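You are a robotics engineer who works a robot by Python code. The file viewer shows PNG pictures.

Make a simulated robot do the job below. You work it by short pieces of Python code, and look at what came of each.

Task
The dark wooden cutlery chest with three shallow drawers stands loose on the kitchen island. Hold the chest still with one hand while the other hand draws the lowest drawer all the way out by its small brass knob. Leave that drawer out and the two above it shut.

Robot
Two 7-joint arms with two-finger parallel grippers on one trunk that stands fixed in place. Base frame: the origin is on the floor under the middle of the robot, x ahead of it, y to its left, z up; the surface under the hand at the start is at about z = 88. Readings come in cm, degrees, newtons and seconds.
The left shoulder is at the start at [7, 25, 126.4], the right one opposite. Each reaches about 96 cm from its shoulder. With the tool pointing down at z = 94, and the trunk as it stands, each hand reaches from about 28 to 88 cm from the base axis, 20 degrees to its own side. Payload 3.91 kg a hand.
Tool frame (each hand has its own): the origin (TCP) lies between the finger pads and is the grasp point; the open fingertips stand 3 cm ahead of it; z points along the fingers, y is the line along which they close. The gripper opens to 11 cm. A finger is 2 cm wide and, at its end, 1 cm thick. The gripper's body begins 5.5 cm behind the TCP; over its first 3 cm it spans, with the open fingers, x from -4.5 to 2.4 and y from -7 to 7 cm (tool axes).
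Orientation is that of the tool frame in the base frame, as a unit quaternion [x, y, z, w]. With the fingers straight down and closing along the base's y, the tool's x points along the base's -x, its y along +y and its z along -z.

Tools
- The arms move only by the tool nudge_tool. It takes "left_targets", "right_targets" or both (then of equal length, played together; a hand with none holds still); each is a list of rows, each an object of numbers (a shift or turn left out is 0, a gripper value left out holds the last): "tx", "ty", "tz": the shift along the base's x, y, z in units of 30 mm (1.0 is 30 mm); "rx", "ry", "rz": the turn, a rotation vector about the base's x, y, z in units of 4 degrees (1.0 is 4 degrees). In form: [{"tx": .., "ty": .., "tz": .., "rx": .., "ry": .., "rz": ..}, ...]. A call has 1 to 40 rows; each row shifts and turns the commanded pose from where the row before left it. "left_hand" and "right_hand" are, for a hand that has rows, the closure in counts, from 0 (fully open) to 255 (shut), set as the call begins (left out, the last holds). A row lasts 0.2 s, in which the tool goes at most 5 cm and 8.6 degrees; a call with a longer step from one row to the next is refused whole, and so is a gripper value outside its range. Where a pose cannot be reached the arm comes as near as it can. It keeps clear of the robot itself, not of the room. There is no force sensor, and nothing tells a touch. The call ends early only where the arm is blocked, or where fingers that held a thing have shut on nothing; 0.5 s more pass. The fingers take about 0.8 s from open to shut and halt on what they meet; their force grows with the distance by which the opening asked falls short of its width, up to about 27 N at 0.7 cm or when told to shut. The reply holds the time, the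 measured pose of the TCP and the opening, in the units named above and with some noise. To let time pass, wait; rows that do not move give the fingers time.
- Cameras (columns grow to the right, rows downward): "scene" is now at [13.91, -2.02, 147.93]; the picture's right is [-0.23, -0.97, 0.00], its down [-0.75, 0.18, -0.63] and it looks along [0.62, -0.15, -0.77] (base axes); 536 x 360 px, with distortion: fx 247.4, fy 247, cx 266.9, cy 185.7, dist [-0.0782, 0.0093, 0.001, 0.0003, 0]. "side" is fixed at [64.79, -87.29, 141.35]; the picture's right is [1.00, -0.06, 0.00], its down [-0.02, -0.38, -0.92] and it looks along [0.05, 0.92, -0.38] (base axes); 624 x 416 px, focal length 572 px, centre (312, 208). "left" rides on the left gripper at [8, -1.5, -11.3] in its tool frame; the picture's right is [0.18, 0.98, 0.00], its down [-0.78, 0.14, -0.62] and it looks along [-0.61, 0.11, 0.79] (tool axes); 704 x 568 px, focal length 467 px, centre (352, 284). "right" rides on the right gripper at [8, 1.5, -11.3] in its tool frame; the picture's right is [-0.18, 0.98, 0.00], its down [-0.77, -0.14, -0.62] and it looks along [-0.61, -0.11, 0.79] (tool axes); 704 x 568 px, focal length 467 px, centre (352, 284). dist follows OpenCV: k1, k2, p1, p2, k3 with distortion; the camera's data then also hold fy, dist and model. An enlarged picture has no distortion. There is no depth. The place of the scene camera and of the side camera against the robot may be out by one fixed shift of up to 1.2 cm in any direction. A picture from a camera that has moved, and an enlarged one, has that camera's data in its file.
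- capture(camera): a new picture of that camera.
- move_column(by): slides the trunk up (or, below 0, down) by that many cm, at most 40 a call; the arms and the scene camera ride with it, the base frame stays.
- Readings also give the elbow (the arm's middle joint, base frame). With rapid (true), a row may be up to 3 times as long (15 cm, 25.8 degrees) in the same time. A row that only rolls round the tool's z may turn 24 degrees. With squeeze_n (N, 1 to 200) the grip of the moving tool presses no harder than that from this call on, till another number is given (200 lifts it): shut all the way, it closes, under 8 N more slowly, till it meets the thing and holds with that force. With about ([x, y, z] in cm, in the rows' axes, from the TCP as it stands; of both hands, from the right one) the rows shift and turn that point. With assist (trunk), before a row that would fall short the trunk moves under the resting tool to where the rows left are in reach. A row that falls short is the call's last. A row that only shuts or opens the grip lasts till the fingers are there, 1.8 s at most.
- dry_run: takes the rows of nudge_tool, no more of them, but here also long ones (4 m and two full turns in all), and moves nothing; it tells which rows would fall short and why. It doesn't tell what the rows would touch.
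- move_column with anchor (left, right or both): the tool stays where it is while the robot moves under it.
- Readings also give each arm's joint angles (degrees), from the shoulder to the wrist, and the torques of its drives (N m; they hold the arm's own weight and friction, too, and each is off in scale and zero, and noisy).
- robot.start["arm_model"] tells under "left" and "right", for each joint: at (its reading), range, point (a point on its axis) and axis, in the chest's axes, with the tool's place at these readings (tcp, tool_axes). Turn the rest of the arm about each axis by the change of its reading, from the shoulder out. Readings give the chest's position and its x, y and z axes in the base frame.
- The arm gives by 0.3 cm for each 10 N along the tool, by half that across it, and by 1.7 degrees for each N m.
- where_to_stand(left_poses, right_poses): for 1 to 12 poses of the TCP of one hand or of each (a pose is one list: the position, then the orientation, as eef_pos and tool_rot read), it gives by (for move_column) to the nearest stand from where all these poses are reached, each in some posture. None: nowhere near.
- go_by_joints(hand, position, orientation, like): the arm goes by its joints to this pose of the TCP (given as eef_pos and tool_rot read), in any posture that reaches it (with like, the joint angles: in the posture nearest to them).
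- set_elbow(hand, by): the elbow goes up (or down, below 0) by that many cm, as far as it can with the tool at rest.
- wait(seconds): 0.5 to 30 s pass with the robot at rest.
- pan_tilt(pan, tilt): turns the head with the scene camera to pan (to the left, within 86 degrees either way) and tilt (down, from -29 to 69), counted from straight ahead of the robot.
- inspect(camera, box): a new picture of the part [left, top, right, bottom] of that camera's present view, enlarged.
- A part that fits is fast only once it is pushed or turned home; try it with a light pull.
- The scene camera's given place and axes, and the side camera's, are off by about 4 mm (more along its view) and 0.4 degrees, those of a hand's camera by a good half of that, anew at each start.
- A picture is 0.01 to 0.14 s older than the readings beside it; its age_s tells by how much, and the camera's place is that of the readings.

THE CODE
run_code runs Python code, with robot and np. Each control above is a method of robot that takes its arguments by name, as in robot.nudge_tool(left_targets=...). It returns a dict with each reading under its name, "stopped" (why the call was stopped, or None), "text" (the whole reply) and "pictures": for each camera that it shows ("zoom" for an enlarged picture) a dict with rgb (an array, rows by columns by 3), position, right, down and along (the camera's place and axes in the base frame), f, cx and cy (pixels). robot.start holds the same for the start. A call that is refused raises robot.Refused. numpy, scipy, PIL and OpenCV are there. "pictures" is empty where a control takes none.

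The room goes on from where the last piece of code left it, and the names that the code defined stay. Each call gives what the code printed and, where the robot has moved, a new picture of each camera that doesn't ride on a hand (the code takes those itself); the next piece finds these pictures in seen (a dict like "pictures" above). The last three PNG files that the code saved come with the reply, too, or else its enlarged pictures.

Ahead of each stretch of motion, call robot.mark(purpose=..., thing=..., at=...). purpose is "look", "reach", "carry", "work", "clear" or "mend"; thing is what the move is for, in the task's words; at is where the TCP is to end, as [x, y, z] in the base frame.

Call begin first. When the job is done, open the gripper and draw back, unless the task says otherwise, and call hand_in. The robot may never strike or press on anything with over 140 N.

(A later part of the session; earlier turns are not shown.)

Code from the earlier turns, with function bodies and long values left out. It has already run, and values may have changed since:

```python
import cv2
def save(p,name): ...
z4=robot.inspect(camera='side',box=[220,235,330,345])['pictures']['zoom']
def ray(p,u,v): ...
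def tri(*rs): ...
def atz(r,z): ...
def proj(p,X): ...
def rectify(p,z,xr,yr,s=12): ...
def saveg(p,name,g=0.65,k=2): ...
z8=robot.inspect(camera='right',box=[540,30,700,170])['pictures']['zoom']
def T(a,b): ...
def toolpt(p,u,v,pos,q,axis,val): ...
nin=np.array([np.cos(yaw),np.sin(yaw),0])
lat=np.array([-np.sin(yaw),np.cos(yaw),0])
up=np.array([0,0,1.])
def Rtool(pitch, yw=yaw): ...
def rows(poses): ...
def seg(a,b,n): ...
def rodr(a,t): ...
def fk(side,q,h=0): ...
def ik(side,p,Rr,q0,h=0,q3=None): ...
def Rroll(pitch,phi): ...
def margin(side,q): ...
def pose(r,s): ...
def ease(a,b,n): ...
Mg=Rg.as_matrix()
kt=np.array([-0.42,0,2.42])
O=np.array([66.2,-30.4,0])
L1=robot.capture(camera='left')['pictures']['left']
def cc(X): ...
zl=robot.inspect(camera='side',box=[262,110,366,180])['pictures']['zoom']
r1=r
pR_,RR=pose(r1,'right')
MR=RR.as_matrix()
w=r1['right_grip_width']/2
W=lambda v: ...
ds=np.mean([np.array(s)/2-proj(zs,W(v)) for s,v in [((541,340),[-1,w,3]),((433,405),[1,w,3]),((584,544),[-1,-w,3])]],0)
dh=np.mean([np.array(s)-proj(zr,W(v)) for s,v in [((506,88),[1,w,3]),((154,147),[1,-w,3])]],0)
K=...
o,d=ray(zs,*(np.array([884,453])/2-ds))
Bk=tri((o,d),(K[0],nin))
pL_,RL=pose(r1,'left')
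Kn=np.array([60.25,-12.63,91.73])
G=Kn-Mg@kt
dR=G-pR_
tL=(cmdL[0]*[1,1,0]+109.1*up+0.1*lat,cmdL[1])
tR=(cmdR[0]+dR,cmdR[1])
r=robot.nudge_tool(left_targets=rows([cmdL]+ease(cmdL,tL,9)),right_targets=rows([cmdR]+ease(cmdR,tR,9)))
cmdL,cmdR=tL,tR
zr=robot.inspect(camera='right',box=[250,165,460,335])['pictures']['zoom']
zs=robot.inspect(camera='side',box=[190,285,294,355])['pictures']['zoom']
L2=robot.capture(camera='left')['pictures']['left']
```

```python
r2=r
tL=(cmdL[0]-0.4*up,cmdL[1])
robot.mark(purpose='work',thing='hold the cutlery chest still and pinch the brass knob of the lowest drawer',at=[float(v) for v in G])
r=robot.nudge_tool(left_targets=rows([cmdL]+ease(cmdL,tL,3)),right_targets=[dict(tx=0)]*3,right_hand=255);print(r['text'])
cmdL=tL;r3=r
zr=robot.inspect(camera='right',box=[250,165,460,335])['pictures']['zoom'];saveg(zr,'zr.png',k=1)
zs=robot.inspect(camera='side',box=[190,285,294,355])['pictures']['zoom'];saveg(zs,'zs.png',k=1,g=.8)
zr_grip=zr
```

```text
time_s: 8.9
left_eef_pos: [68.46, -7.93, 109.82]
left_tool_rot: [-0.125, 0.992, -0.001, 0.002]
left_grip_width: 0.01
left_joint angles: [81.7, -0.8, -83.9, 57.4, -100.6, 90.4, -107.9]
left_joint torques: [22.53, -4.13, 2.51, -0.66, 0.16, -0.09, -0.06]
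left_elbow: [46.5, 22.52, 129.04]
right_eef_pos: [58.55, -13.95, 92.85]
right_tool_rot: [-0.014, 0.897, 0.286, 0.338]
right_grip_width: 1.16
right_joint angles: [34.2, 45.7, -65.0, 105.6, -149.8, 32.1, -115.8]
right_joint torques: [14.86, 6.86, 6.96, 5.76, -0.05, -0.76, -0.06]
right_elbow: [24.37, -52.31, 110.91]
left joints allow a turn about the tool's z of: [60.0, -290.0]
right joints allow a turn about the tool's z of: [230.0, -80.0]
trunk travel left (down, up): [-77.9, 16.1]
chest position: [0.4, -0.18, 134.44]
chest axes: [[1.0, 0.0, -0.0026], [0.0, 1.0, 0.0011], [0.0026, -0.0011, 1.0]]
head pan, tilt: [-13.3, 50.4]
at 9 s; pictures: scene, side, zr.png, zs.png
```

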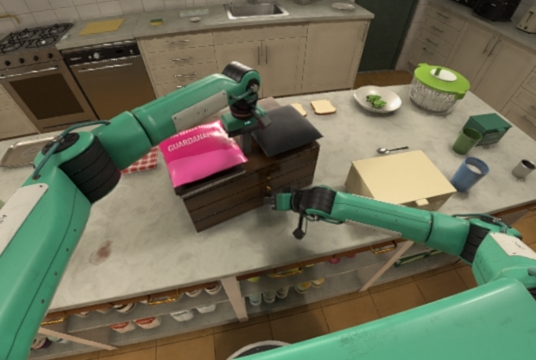

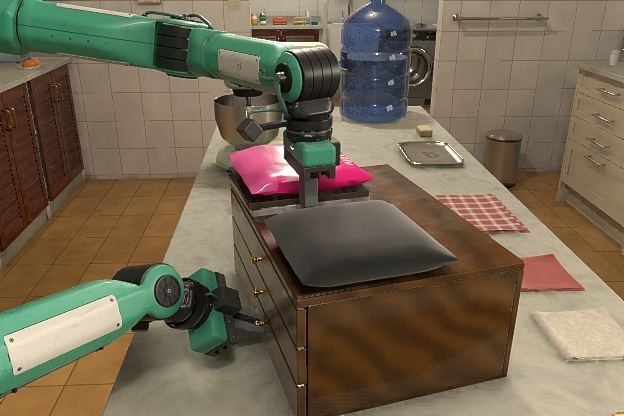

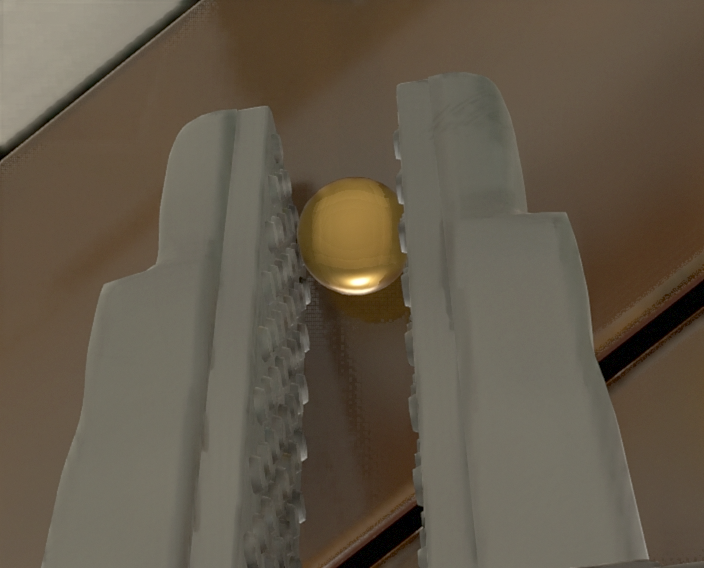

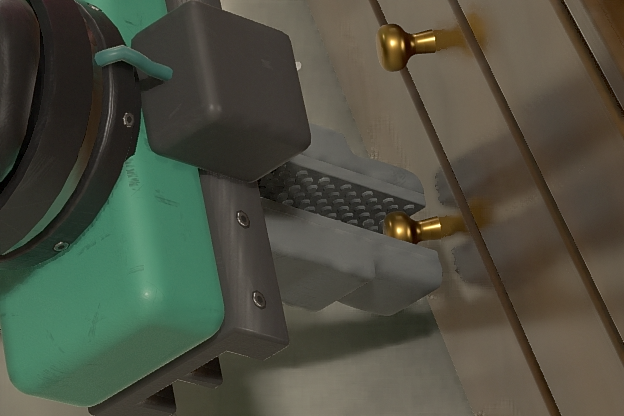

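```python
def line(a,dvec,n,ramp=2):
    wts=np.minimum(np.minimum(np.arange(1,n+1),np.arange(n,0,-1))/(ramp+1),1);ts=np.cumsum(wts)/wts.sum()
    return [(a[0]+np.array(dvec)*t,a[1]) for t in ts]
cmd0=cmdR[0].copy();p0=np.array(r3['right_eef_pos'])
def status(r):
    d=np.array(r['right_eef_pos'])-p0;c=cmdR[0]-cmd0
    print('t',r['time_s'],'cmd %.2f out %.2f lag %.2f lat %.2f z %.2f'%(-c@nin,-d@nin,(d-c)@nin,(d-c)@lat,(d-c)[2]),'grip',r['right_grip_width'],r['right_joint torques'],'L',r['left_eef_pos'],r['left_joint torques'][:4],r['stopped'])
    return (d-c)@nin
robot.mark(purpose='work',thing='draw the lowest drawer out by its brass knob while the other hand holds the chest',at=[float(v) for v in p0-13*nin])
ps=line(cmdR,-13*nin,15,3)
r=robot.nudge_tool(right_targets=rows([cmdR]+ps));cmdR=ps[-1];status(r);print(r['right_joint angles'],r['right_elbow'])
zr=robot.inspect(camera='right',box=[250,165,460,335])['pictures']['zoom'];saveg(zr,'zr.png',k=1)
zs=robot.inspect(camera='side',box=[120,200,440,416])['pictures']['zoom'];saveg(zs,'zs.png',k=2,g=.8)
zc=robot.inspect(camera='scene',box=[150,110,370,290])['pictures']['zoom'];saveg(zc,'zc.png',k=2,g=.8)
```

```text
t 12.2 cmd 13.00 out 12.97 lag 0.03 lat -0.11 z -0.02 grip 1.16 [7.53, 8.84, 5.43, 8.83, -0.1, -1.14, -0.03] L [68.46, -7.94, 109.82] [23.17, -3.7, 2.76, -0.23] None
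[7.6, 52.5, -47.3, 122.8, -159.4, 34.9, -117.3] [11.83, -55.87, 109.41]
at 12 s; pictures: scene, side, zr.png, zs.png, zc.png
```

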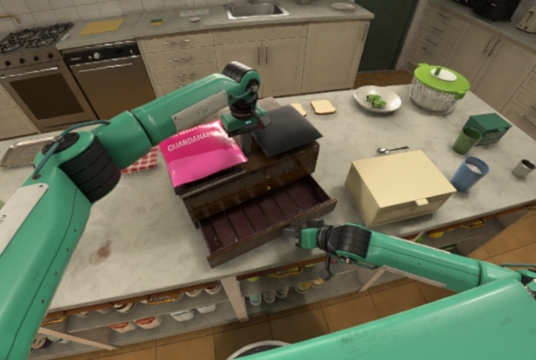

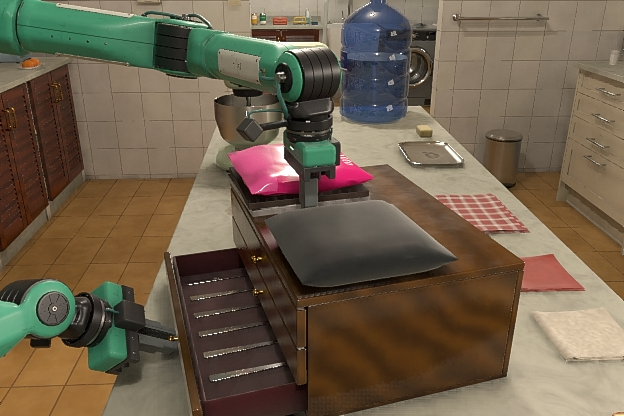

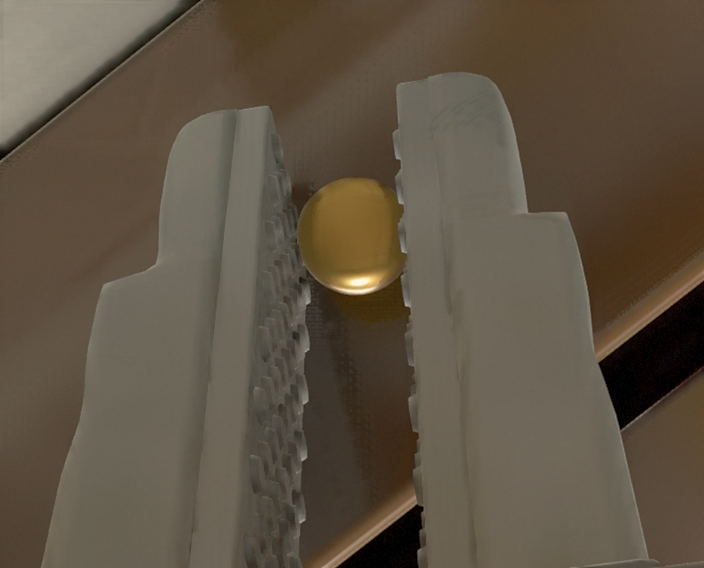

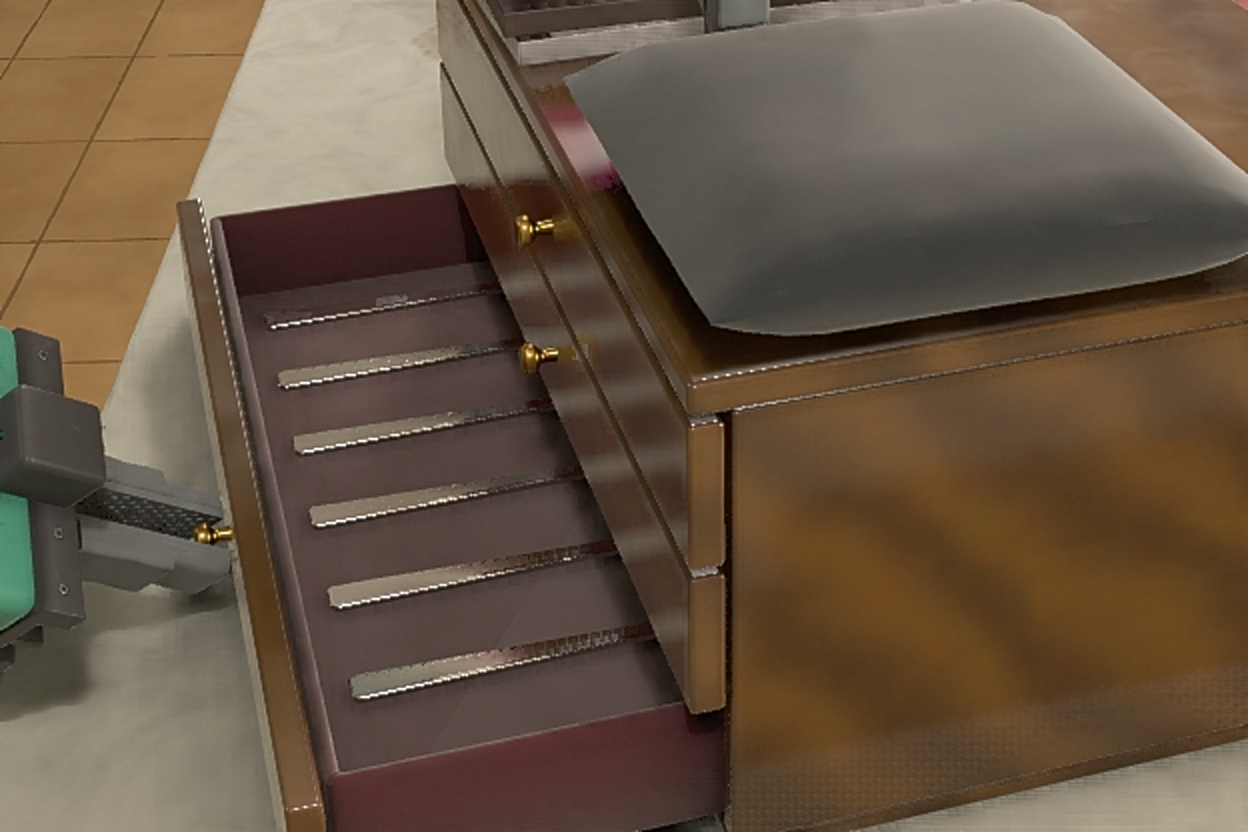

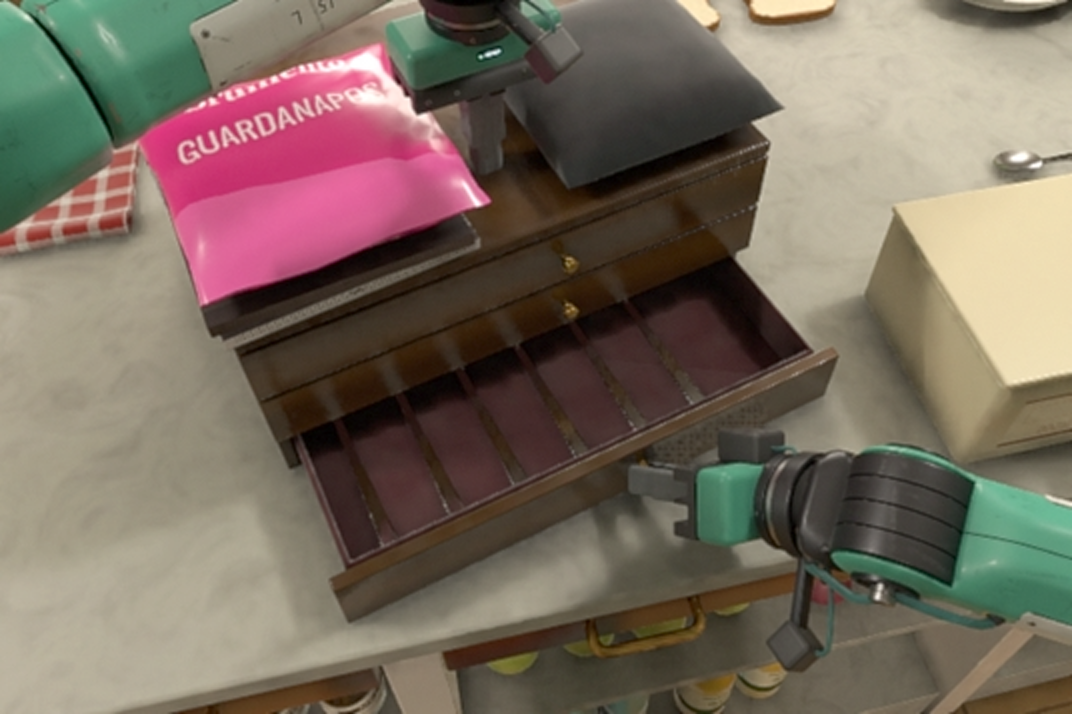

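```python
print(robot.dry_run(right_targets=rows([cmdR]+line(cmdR,-18*nin,18,0)))['text'])
pd=-nin-0.006*lat;pd/=np.linalg.norm(pd)
robot.mark(purpose='work',thing='draw the lowest drawer all the way out to its stop while the other hand holds the chest',at=[float(v) for v in p0-22*nin])
for step,n in [(3.5,5)]+[(0.8,1)]*7:
    ps=line(cmdR,pd*step,n,1)
    r=robot.nudge_tool(right_targets=rows([cmdR]+ps));cmdR=ps[-1];lag=status(r)
    if lag>0.22 or r['stopped'] or r['right_grip_width']<0.9 or np.linalg.norm(np.array(r['left_eef_pos'])-r3['left_eef_pos'])>0.15: break
print(r['right_joint angles'],r['right_elbow'])
zr=robot.inspect(camera='right',box=[250,165,460,335])['pictures']['zoom'];saveg(zr,'zr.png',k=1)
zs=robot.inspect(camera='side',box=[40,200,360,416])['pictures']['zoom'];saveg(zs,'zs.png',k=2,g=.8)
zc=robot.inspect(camera='scene',box=[150,130,390,320])['pictures']['zoom'];saveg(zc,'zc.png',k=2,g=.8)
```

```text
every row is in reach
t 13.6 cmd 16.50 out 16.38 lag 0.12 lat 0.02 z 0.12 grip 1.16 [4.6, 8.99, 3.65, 9.8, 0.28, -1.29, -0.03] L [68.46, -7.94, 109.82] [23.44, -3.87, 2.88, -0.11] None
t 14.1 cmd 17.30 out 17.28 lag 0.02 lat 0.02 z 0.19 grip 1.16 [4.21, 9.91, 3.8, 10.13, 0.22, -1.51, -0.05] L [68.46, -7.94, 109.82] [22.99, -3.6, 2.79, -0.01] None
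t 14.7 cmd 18.10 out 18.12 lag -0.02 lat 0.06 z 0.13 grip 1.16 [3.93, 8.57, 3.13, 9.76, 0.28, -1.48, -0.1] L [68.45, -7.94, 109.82] [22.98, -4.21, 2.92, -0.11] None
t 15.3 cmd 18.90 out 18.91 lag -0.01 lat 0.07 z 0.06 grip 1.16 [2.72, 8.61, 3.03, 10.81, 0.18, -1.35, -0.07] L [68.45, -7.94, 109.82] [23.7, -4.52, 2.84, -0.25] None
t 15.9 cmd 19.70 out 19.68 lag 0.02 lat 0.03 z 0.06 grip 1.16 [2.85, 8.58, 2.84, 10.45, 0.37, -1.41, -0.04] L [68.45, -7.94, 109.82] [23.25, -4.79, 2.81, -0.22] None
t 16.4 cmd 20.50 out 20.02 lag 0.48 lat -0.00 z 0.04 grip 1.17 [-3.27, 9.93, -1.17, 10.65, 1.14, -0.18, -0.02] L [68.46, -7.94, 109.82] [24.03, -1.28, 2.48, -0.78] None
[-16.7, 48.8, -27.6, 130.1, -157.6, 35.0, -131.2] [1.35, -54.7, 107.94]
at 16 s; pictures: scene, side, zr.png, zs.png, zc.png
```

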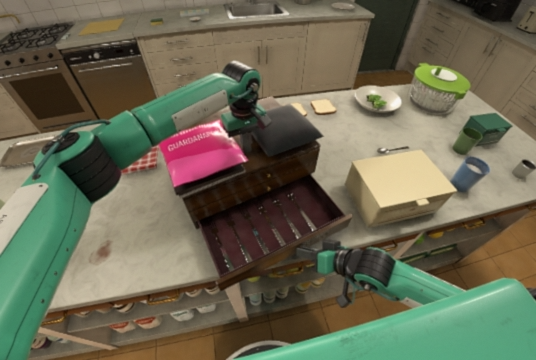

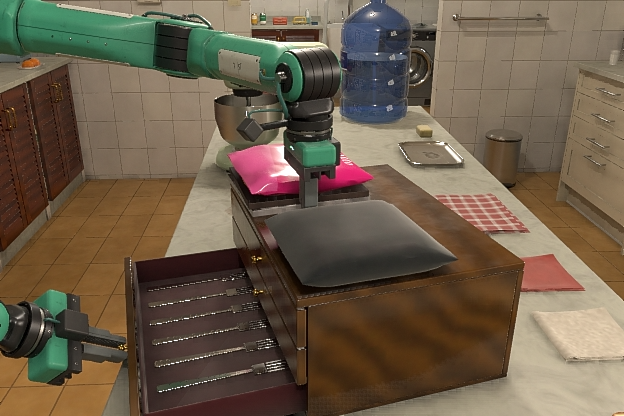

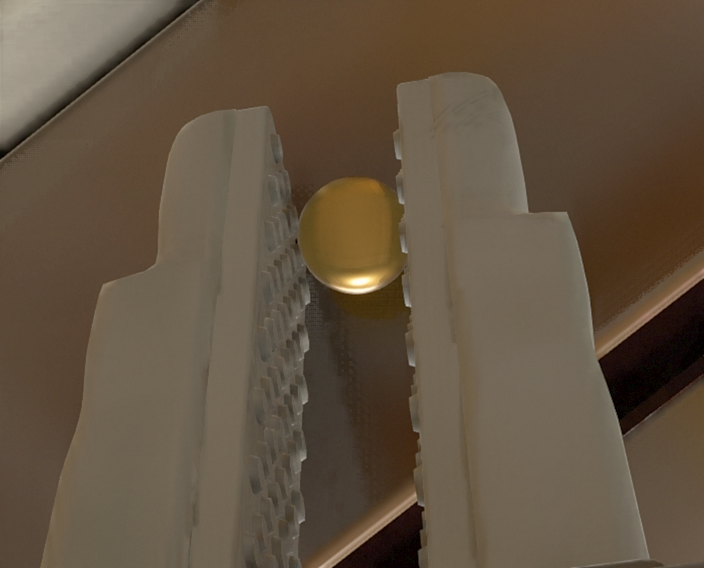

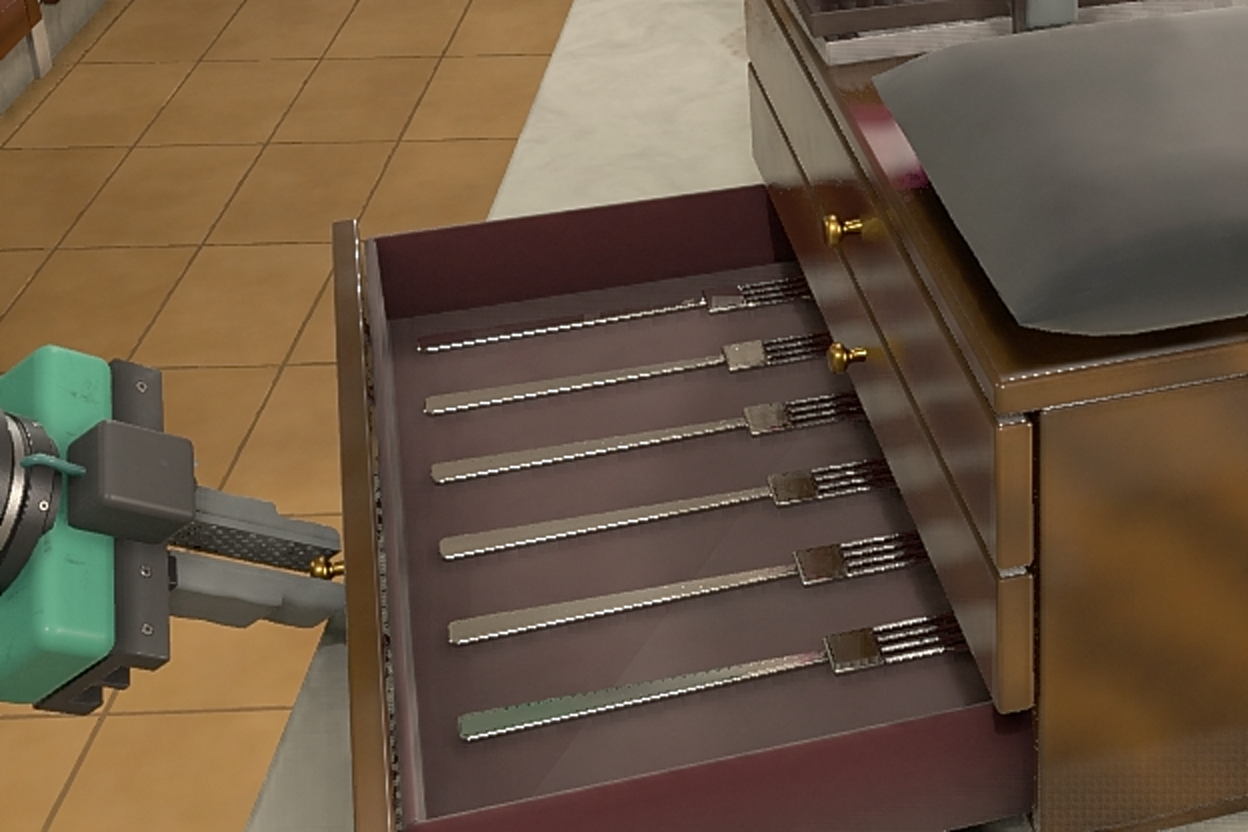

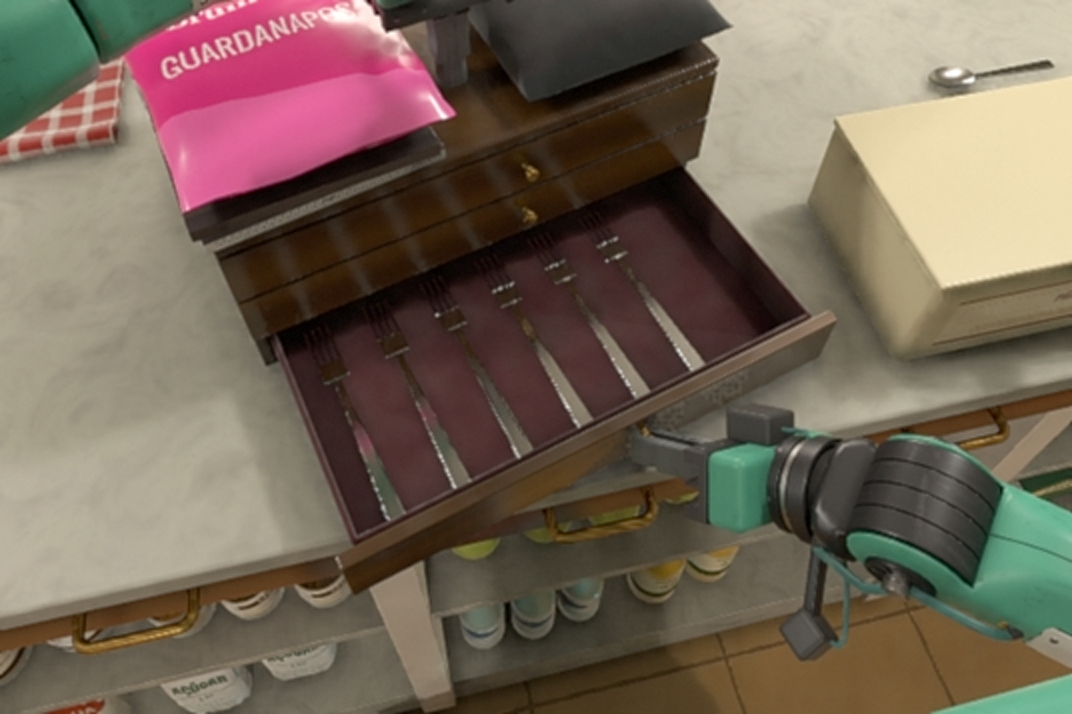

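```python
r4=r
ps=line(cmdR,pd*0.35,1,1)
robot.mark(purpose='work',thing='check with a light pull that the lowest drawer is at its end stop',at=[float(v) for v in r['right_eef_pos']])
r=robot.nudge_tool(right_targets=rows([cmdR]+ps));cmdR=ps[-1];lag=status(r)
tcp,Rm,pts,ax=fk('right',r['right_joint angles'],8);kp=tcp+Rm@kt
J=np.array([np.cross(a,kp-p)/100 for a,p in zip(ax,pts)])
for rr in (r4,r):
    F=np.linalg.lstsq(J,np.array(rr['right_joint torques'])-[2.6,8.6,2.8,10.6,.3,-1.4,-.05],rcond=None)[0];print(F,F@nin)
zs2=robot.inspect(camera='side',box=[40,200,360,416])['pictures']['zoom'];saveg(zs2,'zs.png',k=2,g=.8)
g=lambda z,b:cv2.cvtColor(np.asarray(z['rgb']).astype(np.uint8),cv2.COLOR_RGB2GRAY).astype(np.float32)[b[1]:b[3],b[0]:b[2]]
for n,b in [('drawer',(160,100,260,300)),('chest',(470,170,560,370))]: print(n,cv2.phaseCorrelate(g(zs,b),g(zs2,b)))
```

```text
t 17.0 cmd 20.85 out 20.41 lag 0.44 lat 0.13 z 0.08 grip 1.17 [-4.37, 10.3, -0.92, 9.33, 0.92, 0.42, -0.01] L [68.45, -7.94, 109.82] [22.88, -1.13, 2.76, -1.14] None
[-13.6   -3.28  -0.17] -13.988558570467278
[-14.17  -5.19  -1.92] -15.018194642187735
drawer ((-0.0778837157922112, 0.1822356459401675), 0.8298508247852325)
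chest ((-0.08411878603936174, -0.04845849189950968), 0.9700738811492919)
at 17 s; pictures: scene, side, zs.png
```

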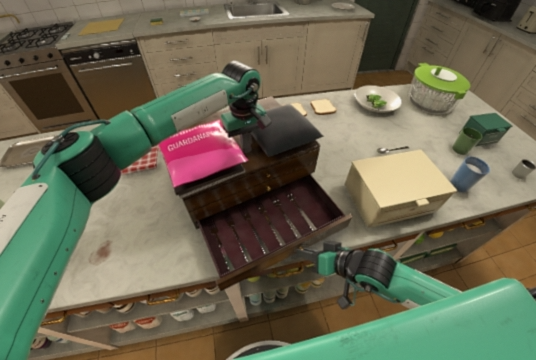

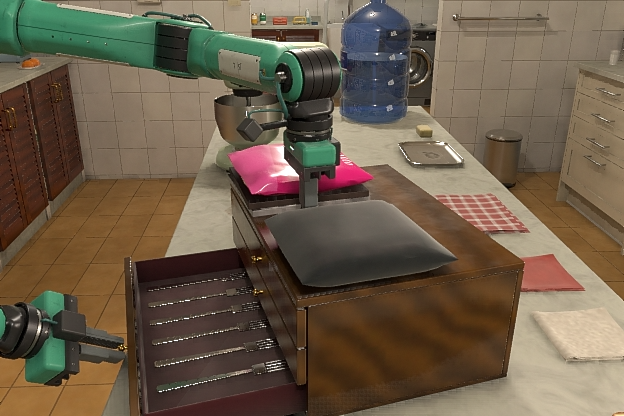

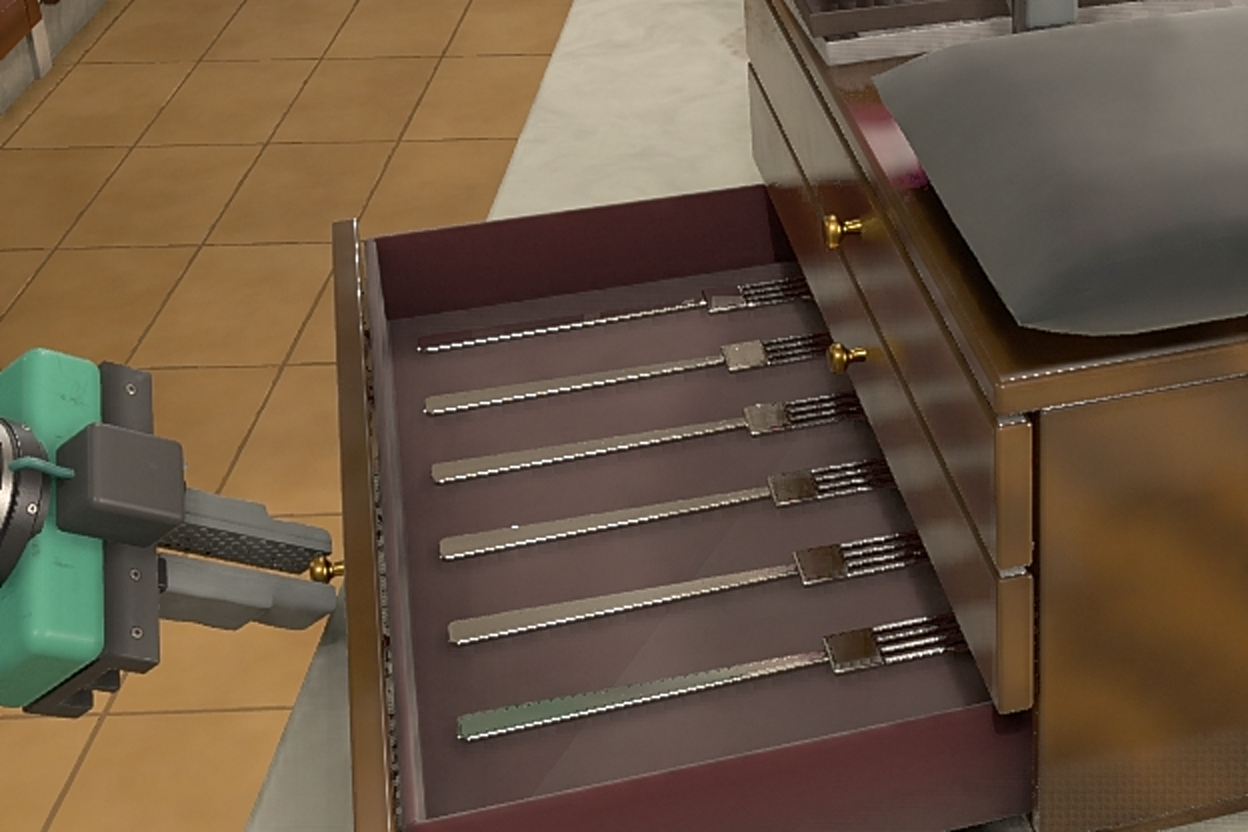

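```python
psR=[cmdR]*2+line(cmdR,-4.5*nin+4*up,5,1);psL=[cmdL]*2+line(cmdL,9.5*up,5,1)
psR2=line(psR[-1],-1.0*nin+4*up,4,1);psL2=line(psL[-1],5*up-3*nin+3*lat,4,1)
t=robot.dry_run(left_targets=rows([cmdL]+psL+psL2),right_targets=rows([cmdR]+psR+psR2))['text'];print(t)
if 'every row' in t:
    robot.mark(purpose='clear',thing='let go of the brass knob and the cutlery chest',at=[float(v) for v in psR2[-1][0]])
    r=robot.nudge_tool(left_targets=rows([cmdL]+psL),right_targets=rows([cmdR]+psR),right_hand=185);print(r['stopped'],r['left_eef_pos'],r['right_eef_pos'],r['right_grip_width'])
    cmdL,cmdR=psL[-1],psR[-1]
    if not r['stopped'] and r['left_eef_pos'][2]>117:
        r=robot.nudge_tool(left_targets=rows([cmdL]+psL2),right_targets=rows([cmdR]+psR2),left_hand=0,right_hand=0);print(r['text'])
        cmdL,cmdR=psL2[-1],psR2[-1]
    zs3=robot.inspect(camera='side',box=[40,200,360,416])['pictures']['zoom'];saveg(zs3,'zs.png',k=2,g=.8)
    for n,b in [('drawer',(160,100,260,300)),('chest',(470,170,560,370))]: print(n,cv2.phaseCorrelate(g(zs,b),g(zs3,b)))
    z4b=robot.inspect(camera='side',box=[220,235,330,345])['pictures']['zoom']
    for n,b in [('corner vs start',(360,210,470,320)),('top knob',(215,70,275,120)),('mid knob',(220,195,280,245))]: print(n,cv2.phaseCorrelate(g(z4,b),g(z4b,b)))
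    zc=robot.inspect(camera='scene',box=[140,80,390,320])['pictures']['zoom'];saveg(zc,'zc.png',k=2,g=.8)
```

```text
right hand would fall short: row 10, 11 (row 10: joint 4 at its end (1 is at the shoulder); short by 0.5 cm and 0.0 degrees; the last pose is in reach with the trunk moved by 5.0 cm; with assist the robot looks for a place from which the rows are in reach)
at 17 s; pictures: scene, side
```

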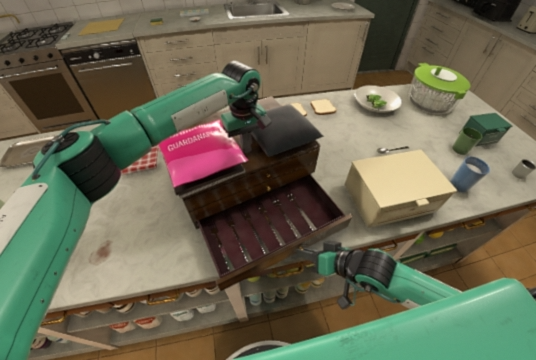

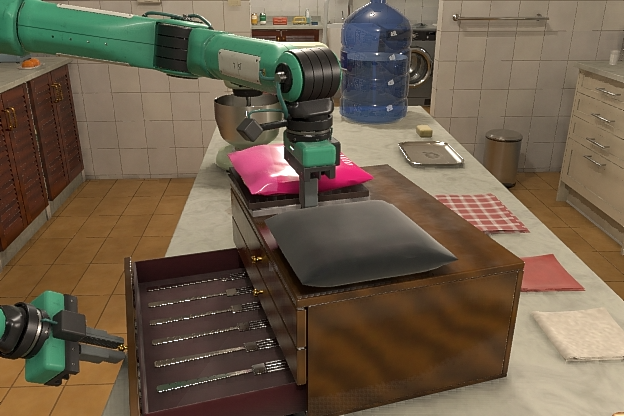

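```python
psR=[cmdR]*2+line(cmdR,-5*nin+2.5*up,5,1)
psR2=line(psR[-1],-2.5*nin+1.2*up,4,1)
t=robot.dry_run(left_targets=rows([cmdL]+psL+psL2),right_targets=rows([cmdR]+psR+psR2))['text'];print(t)
if 'every row' in t:
    robot.mark(purpose='clear',thing='let go of the brass knob and the cutlery chest',at=[float(v) for v in psR2[-1][0]])
    r=robot.nudge_tool(left_targets=rows([cmdL]+psL),right_targets=rows([cmdR]+psR),right_hand=190);print(r['stopped'],r['left_eef_pos'],r['right_eef_pos'],r['right_grip_width'])
    cmdL,cmdR=psL[-1],psR[-1]
    if not r['stopped'] and r['left_eef_pos'][2]>117:
        r=robot.nudge_tool(left_targets=rows([cmdL]+psL2),right_targets=rows([cmdR]+psR2),left_hand=0,right_hand=0);print(r['text'])
        cmdL,cmdR=psL2[-1],psR2[-1]
    zs3=robot.inspect(camera='side',box=[40,200,360,416])['pictures']['zoom'];saveg(zs3,'zs.png',k=2,g=.8)
    for n,b in [('drawer',(160,100,260,300)),('chest',(470,170,560,370))]: print(n,cv2.phaseCorrelate(g(zs,b),g(zs3,b)))
    z4b=robot.inspect(camera='side',box=[220,235,330,345])['pictures']['zoom']
    for n,b in [('corner vs start',(360,210,470,320)),('top knob',(215,70,275,120)),('mid knob',(220,195,280,245))]: print(n,cv2.phaseCorrelate(g(z4,b),g(z4b,b)))
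    zc=robot.inspect(camera='scene',box=[140,80,390,320])['pictures']['zoom'];saveg(zc,'zc.png',k=2,g=.8)
```

```text
every row is in reach
None [68.48, -7.94, 118.58] [33.38, -20.23, 95.2] 2.8
time_s: 21.1
left_eef_pos: [64.77, -5.68, 123.55]
left_tool_rot: [-0.126, 0.992, 0.001, 0.002]
left_grip_width: 11.0
left_joint angles: [90.2, 4.6, -77.0, 69.8, -94.8, 102.2, -101.0]
left_joint torques: [38.21, -2.48, 7.69, -0.4, 0.11, 0.43, 0.03]
left_elbow: [47.57, 26.1, 135.2]
right_eef_pos: [31.26, -20.95, 96.5]
right_tool_rot: [-0.014, 0.898, 0.284, 0.335]
right_grip_width: 11.0
right_joint angles: [-39.8, 47.2, -10.7, 141.0, -153.5, 34.5, -141.6]
right_joint torques: [-2.56, 8.52, 2.71, 7.98, -0.29, -0.63, 0.02]
right_elbow: [-9.06, -54.04, 112.13]
left joints allow a turn about the tool's z of: [70.0, -270.0]
right joints allow a turn about the tool's z of: [170.0, -40.0]
trunk travel left (down, up): [-77.9, 16.1]
chest position: [0.31, -0.24, 134.39]
chest axes: [[1.0, 0.0, -0.0026], [0.0, 1.0, 0.0013], [0.0026, -0.0013, 1.0]]
head pan, tilt: [-13.3, 50.4]
drawer ((-0.07051835565707876, 0.26839845991466404), 0.7864830358505249)
chest ((-0.08852571506355389, 0.0005242557626274902), 0.984235245068868)
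corner vs start ((-0.23081875757512904, -0.012421119226203814), 0.8935168478224013)
top knob ((-0.24212656686787426, 0.0784172222202244), 0.6605125357309978)
mid knob ((-0.23247288424130375, 0.2365069509604858), 0.753496710618337)
at 21 s; pictures: scene, side, zs.png, zc.png
```

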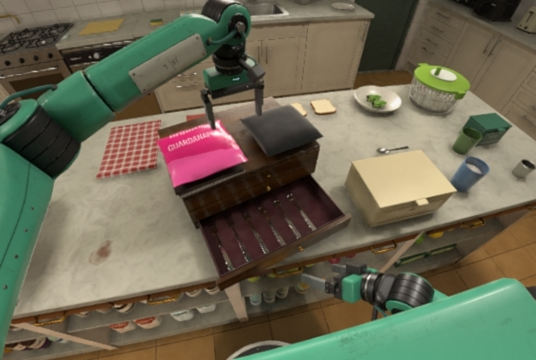

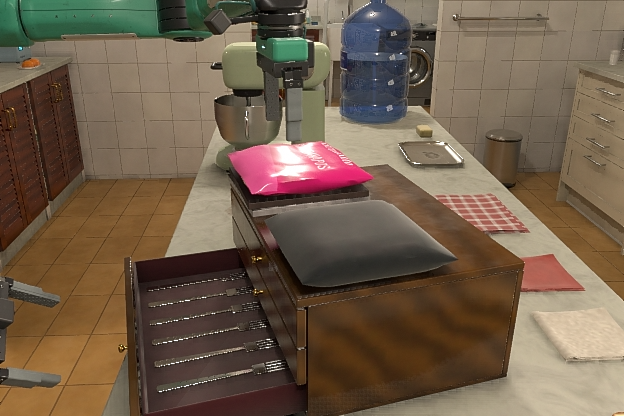

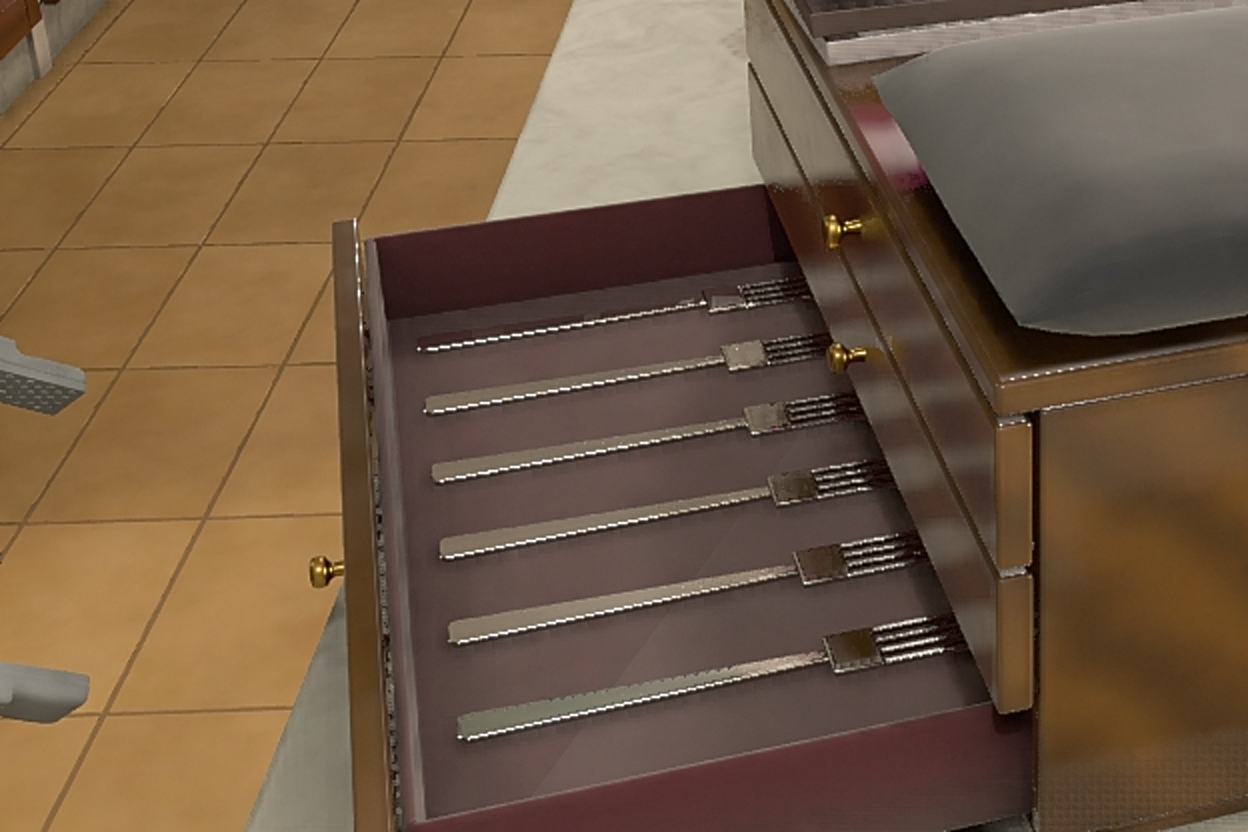

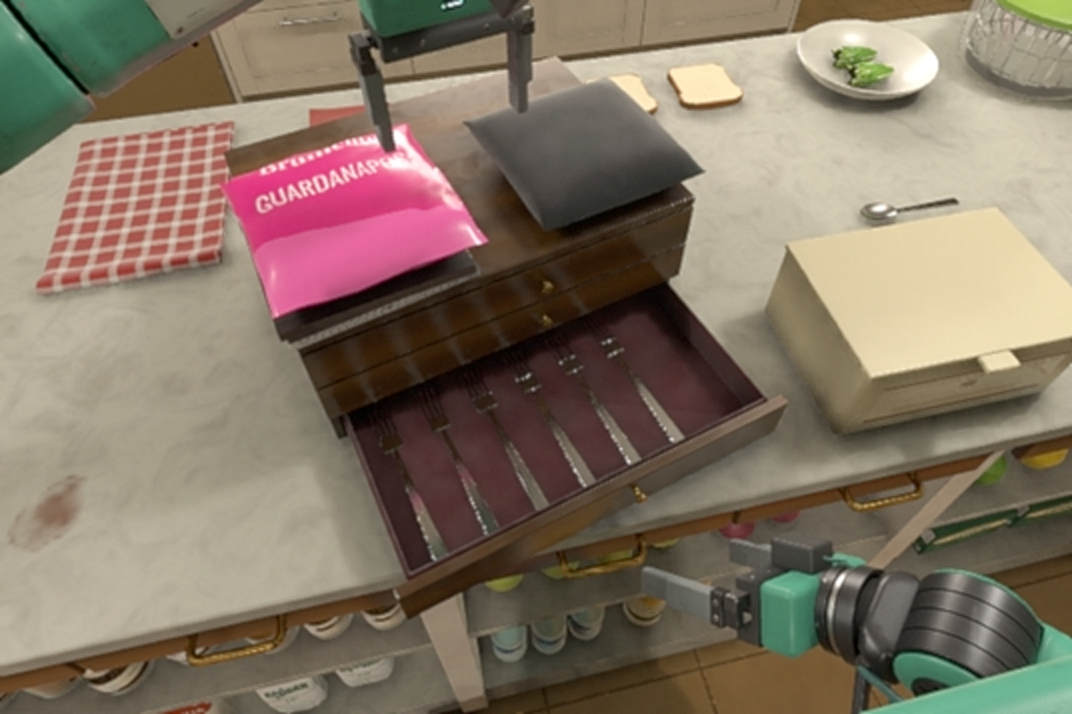

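Request:
hand_in()

```text
Handed in.
```

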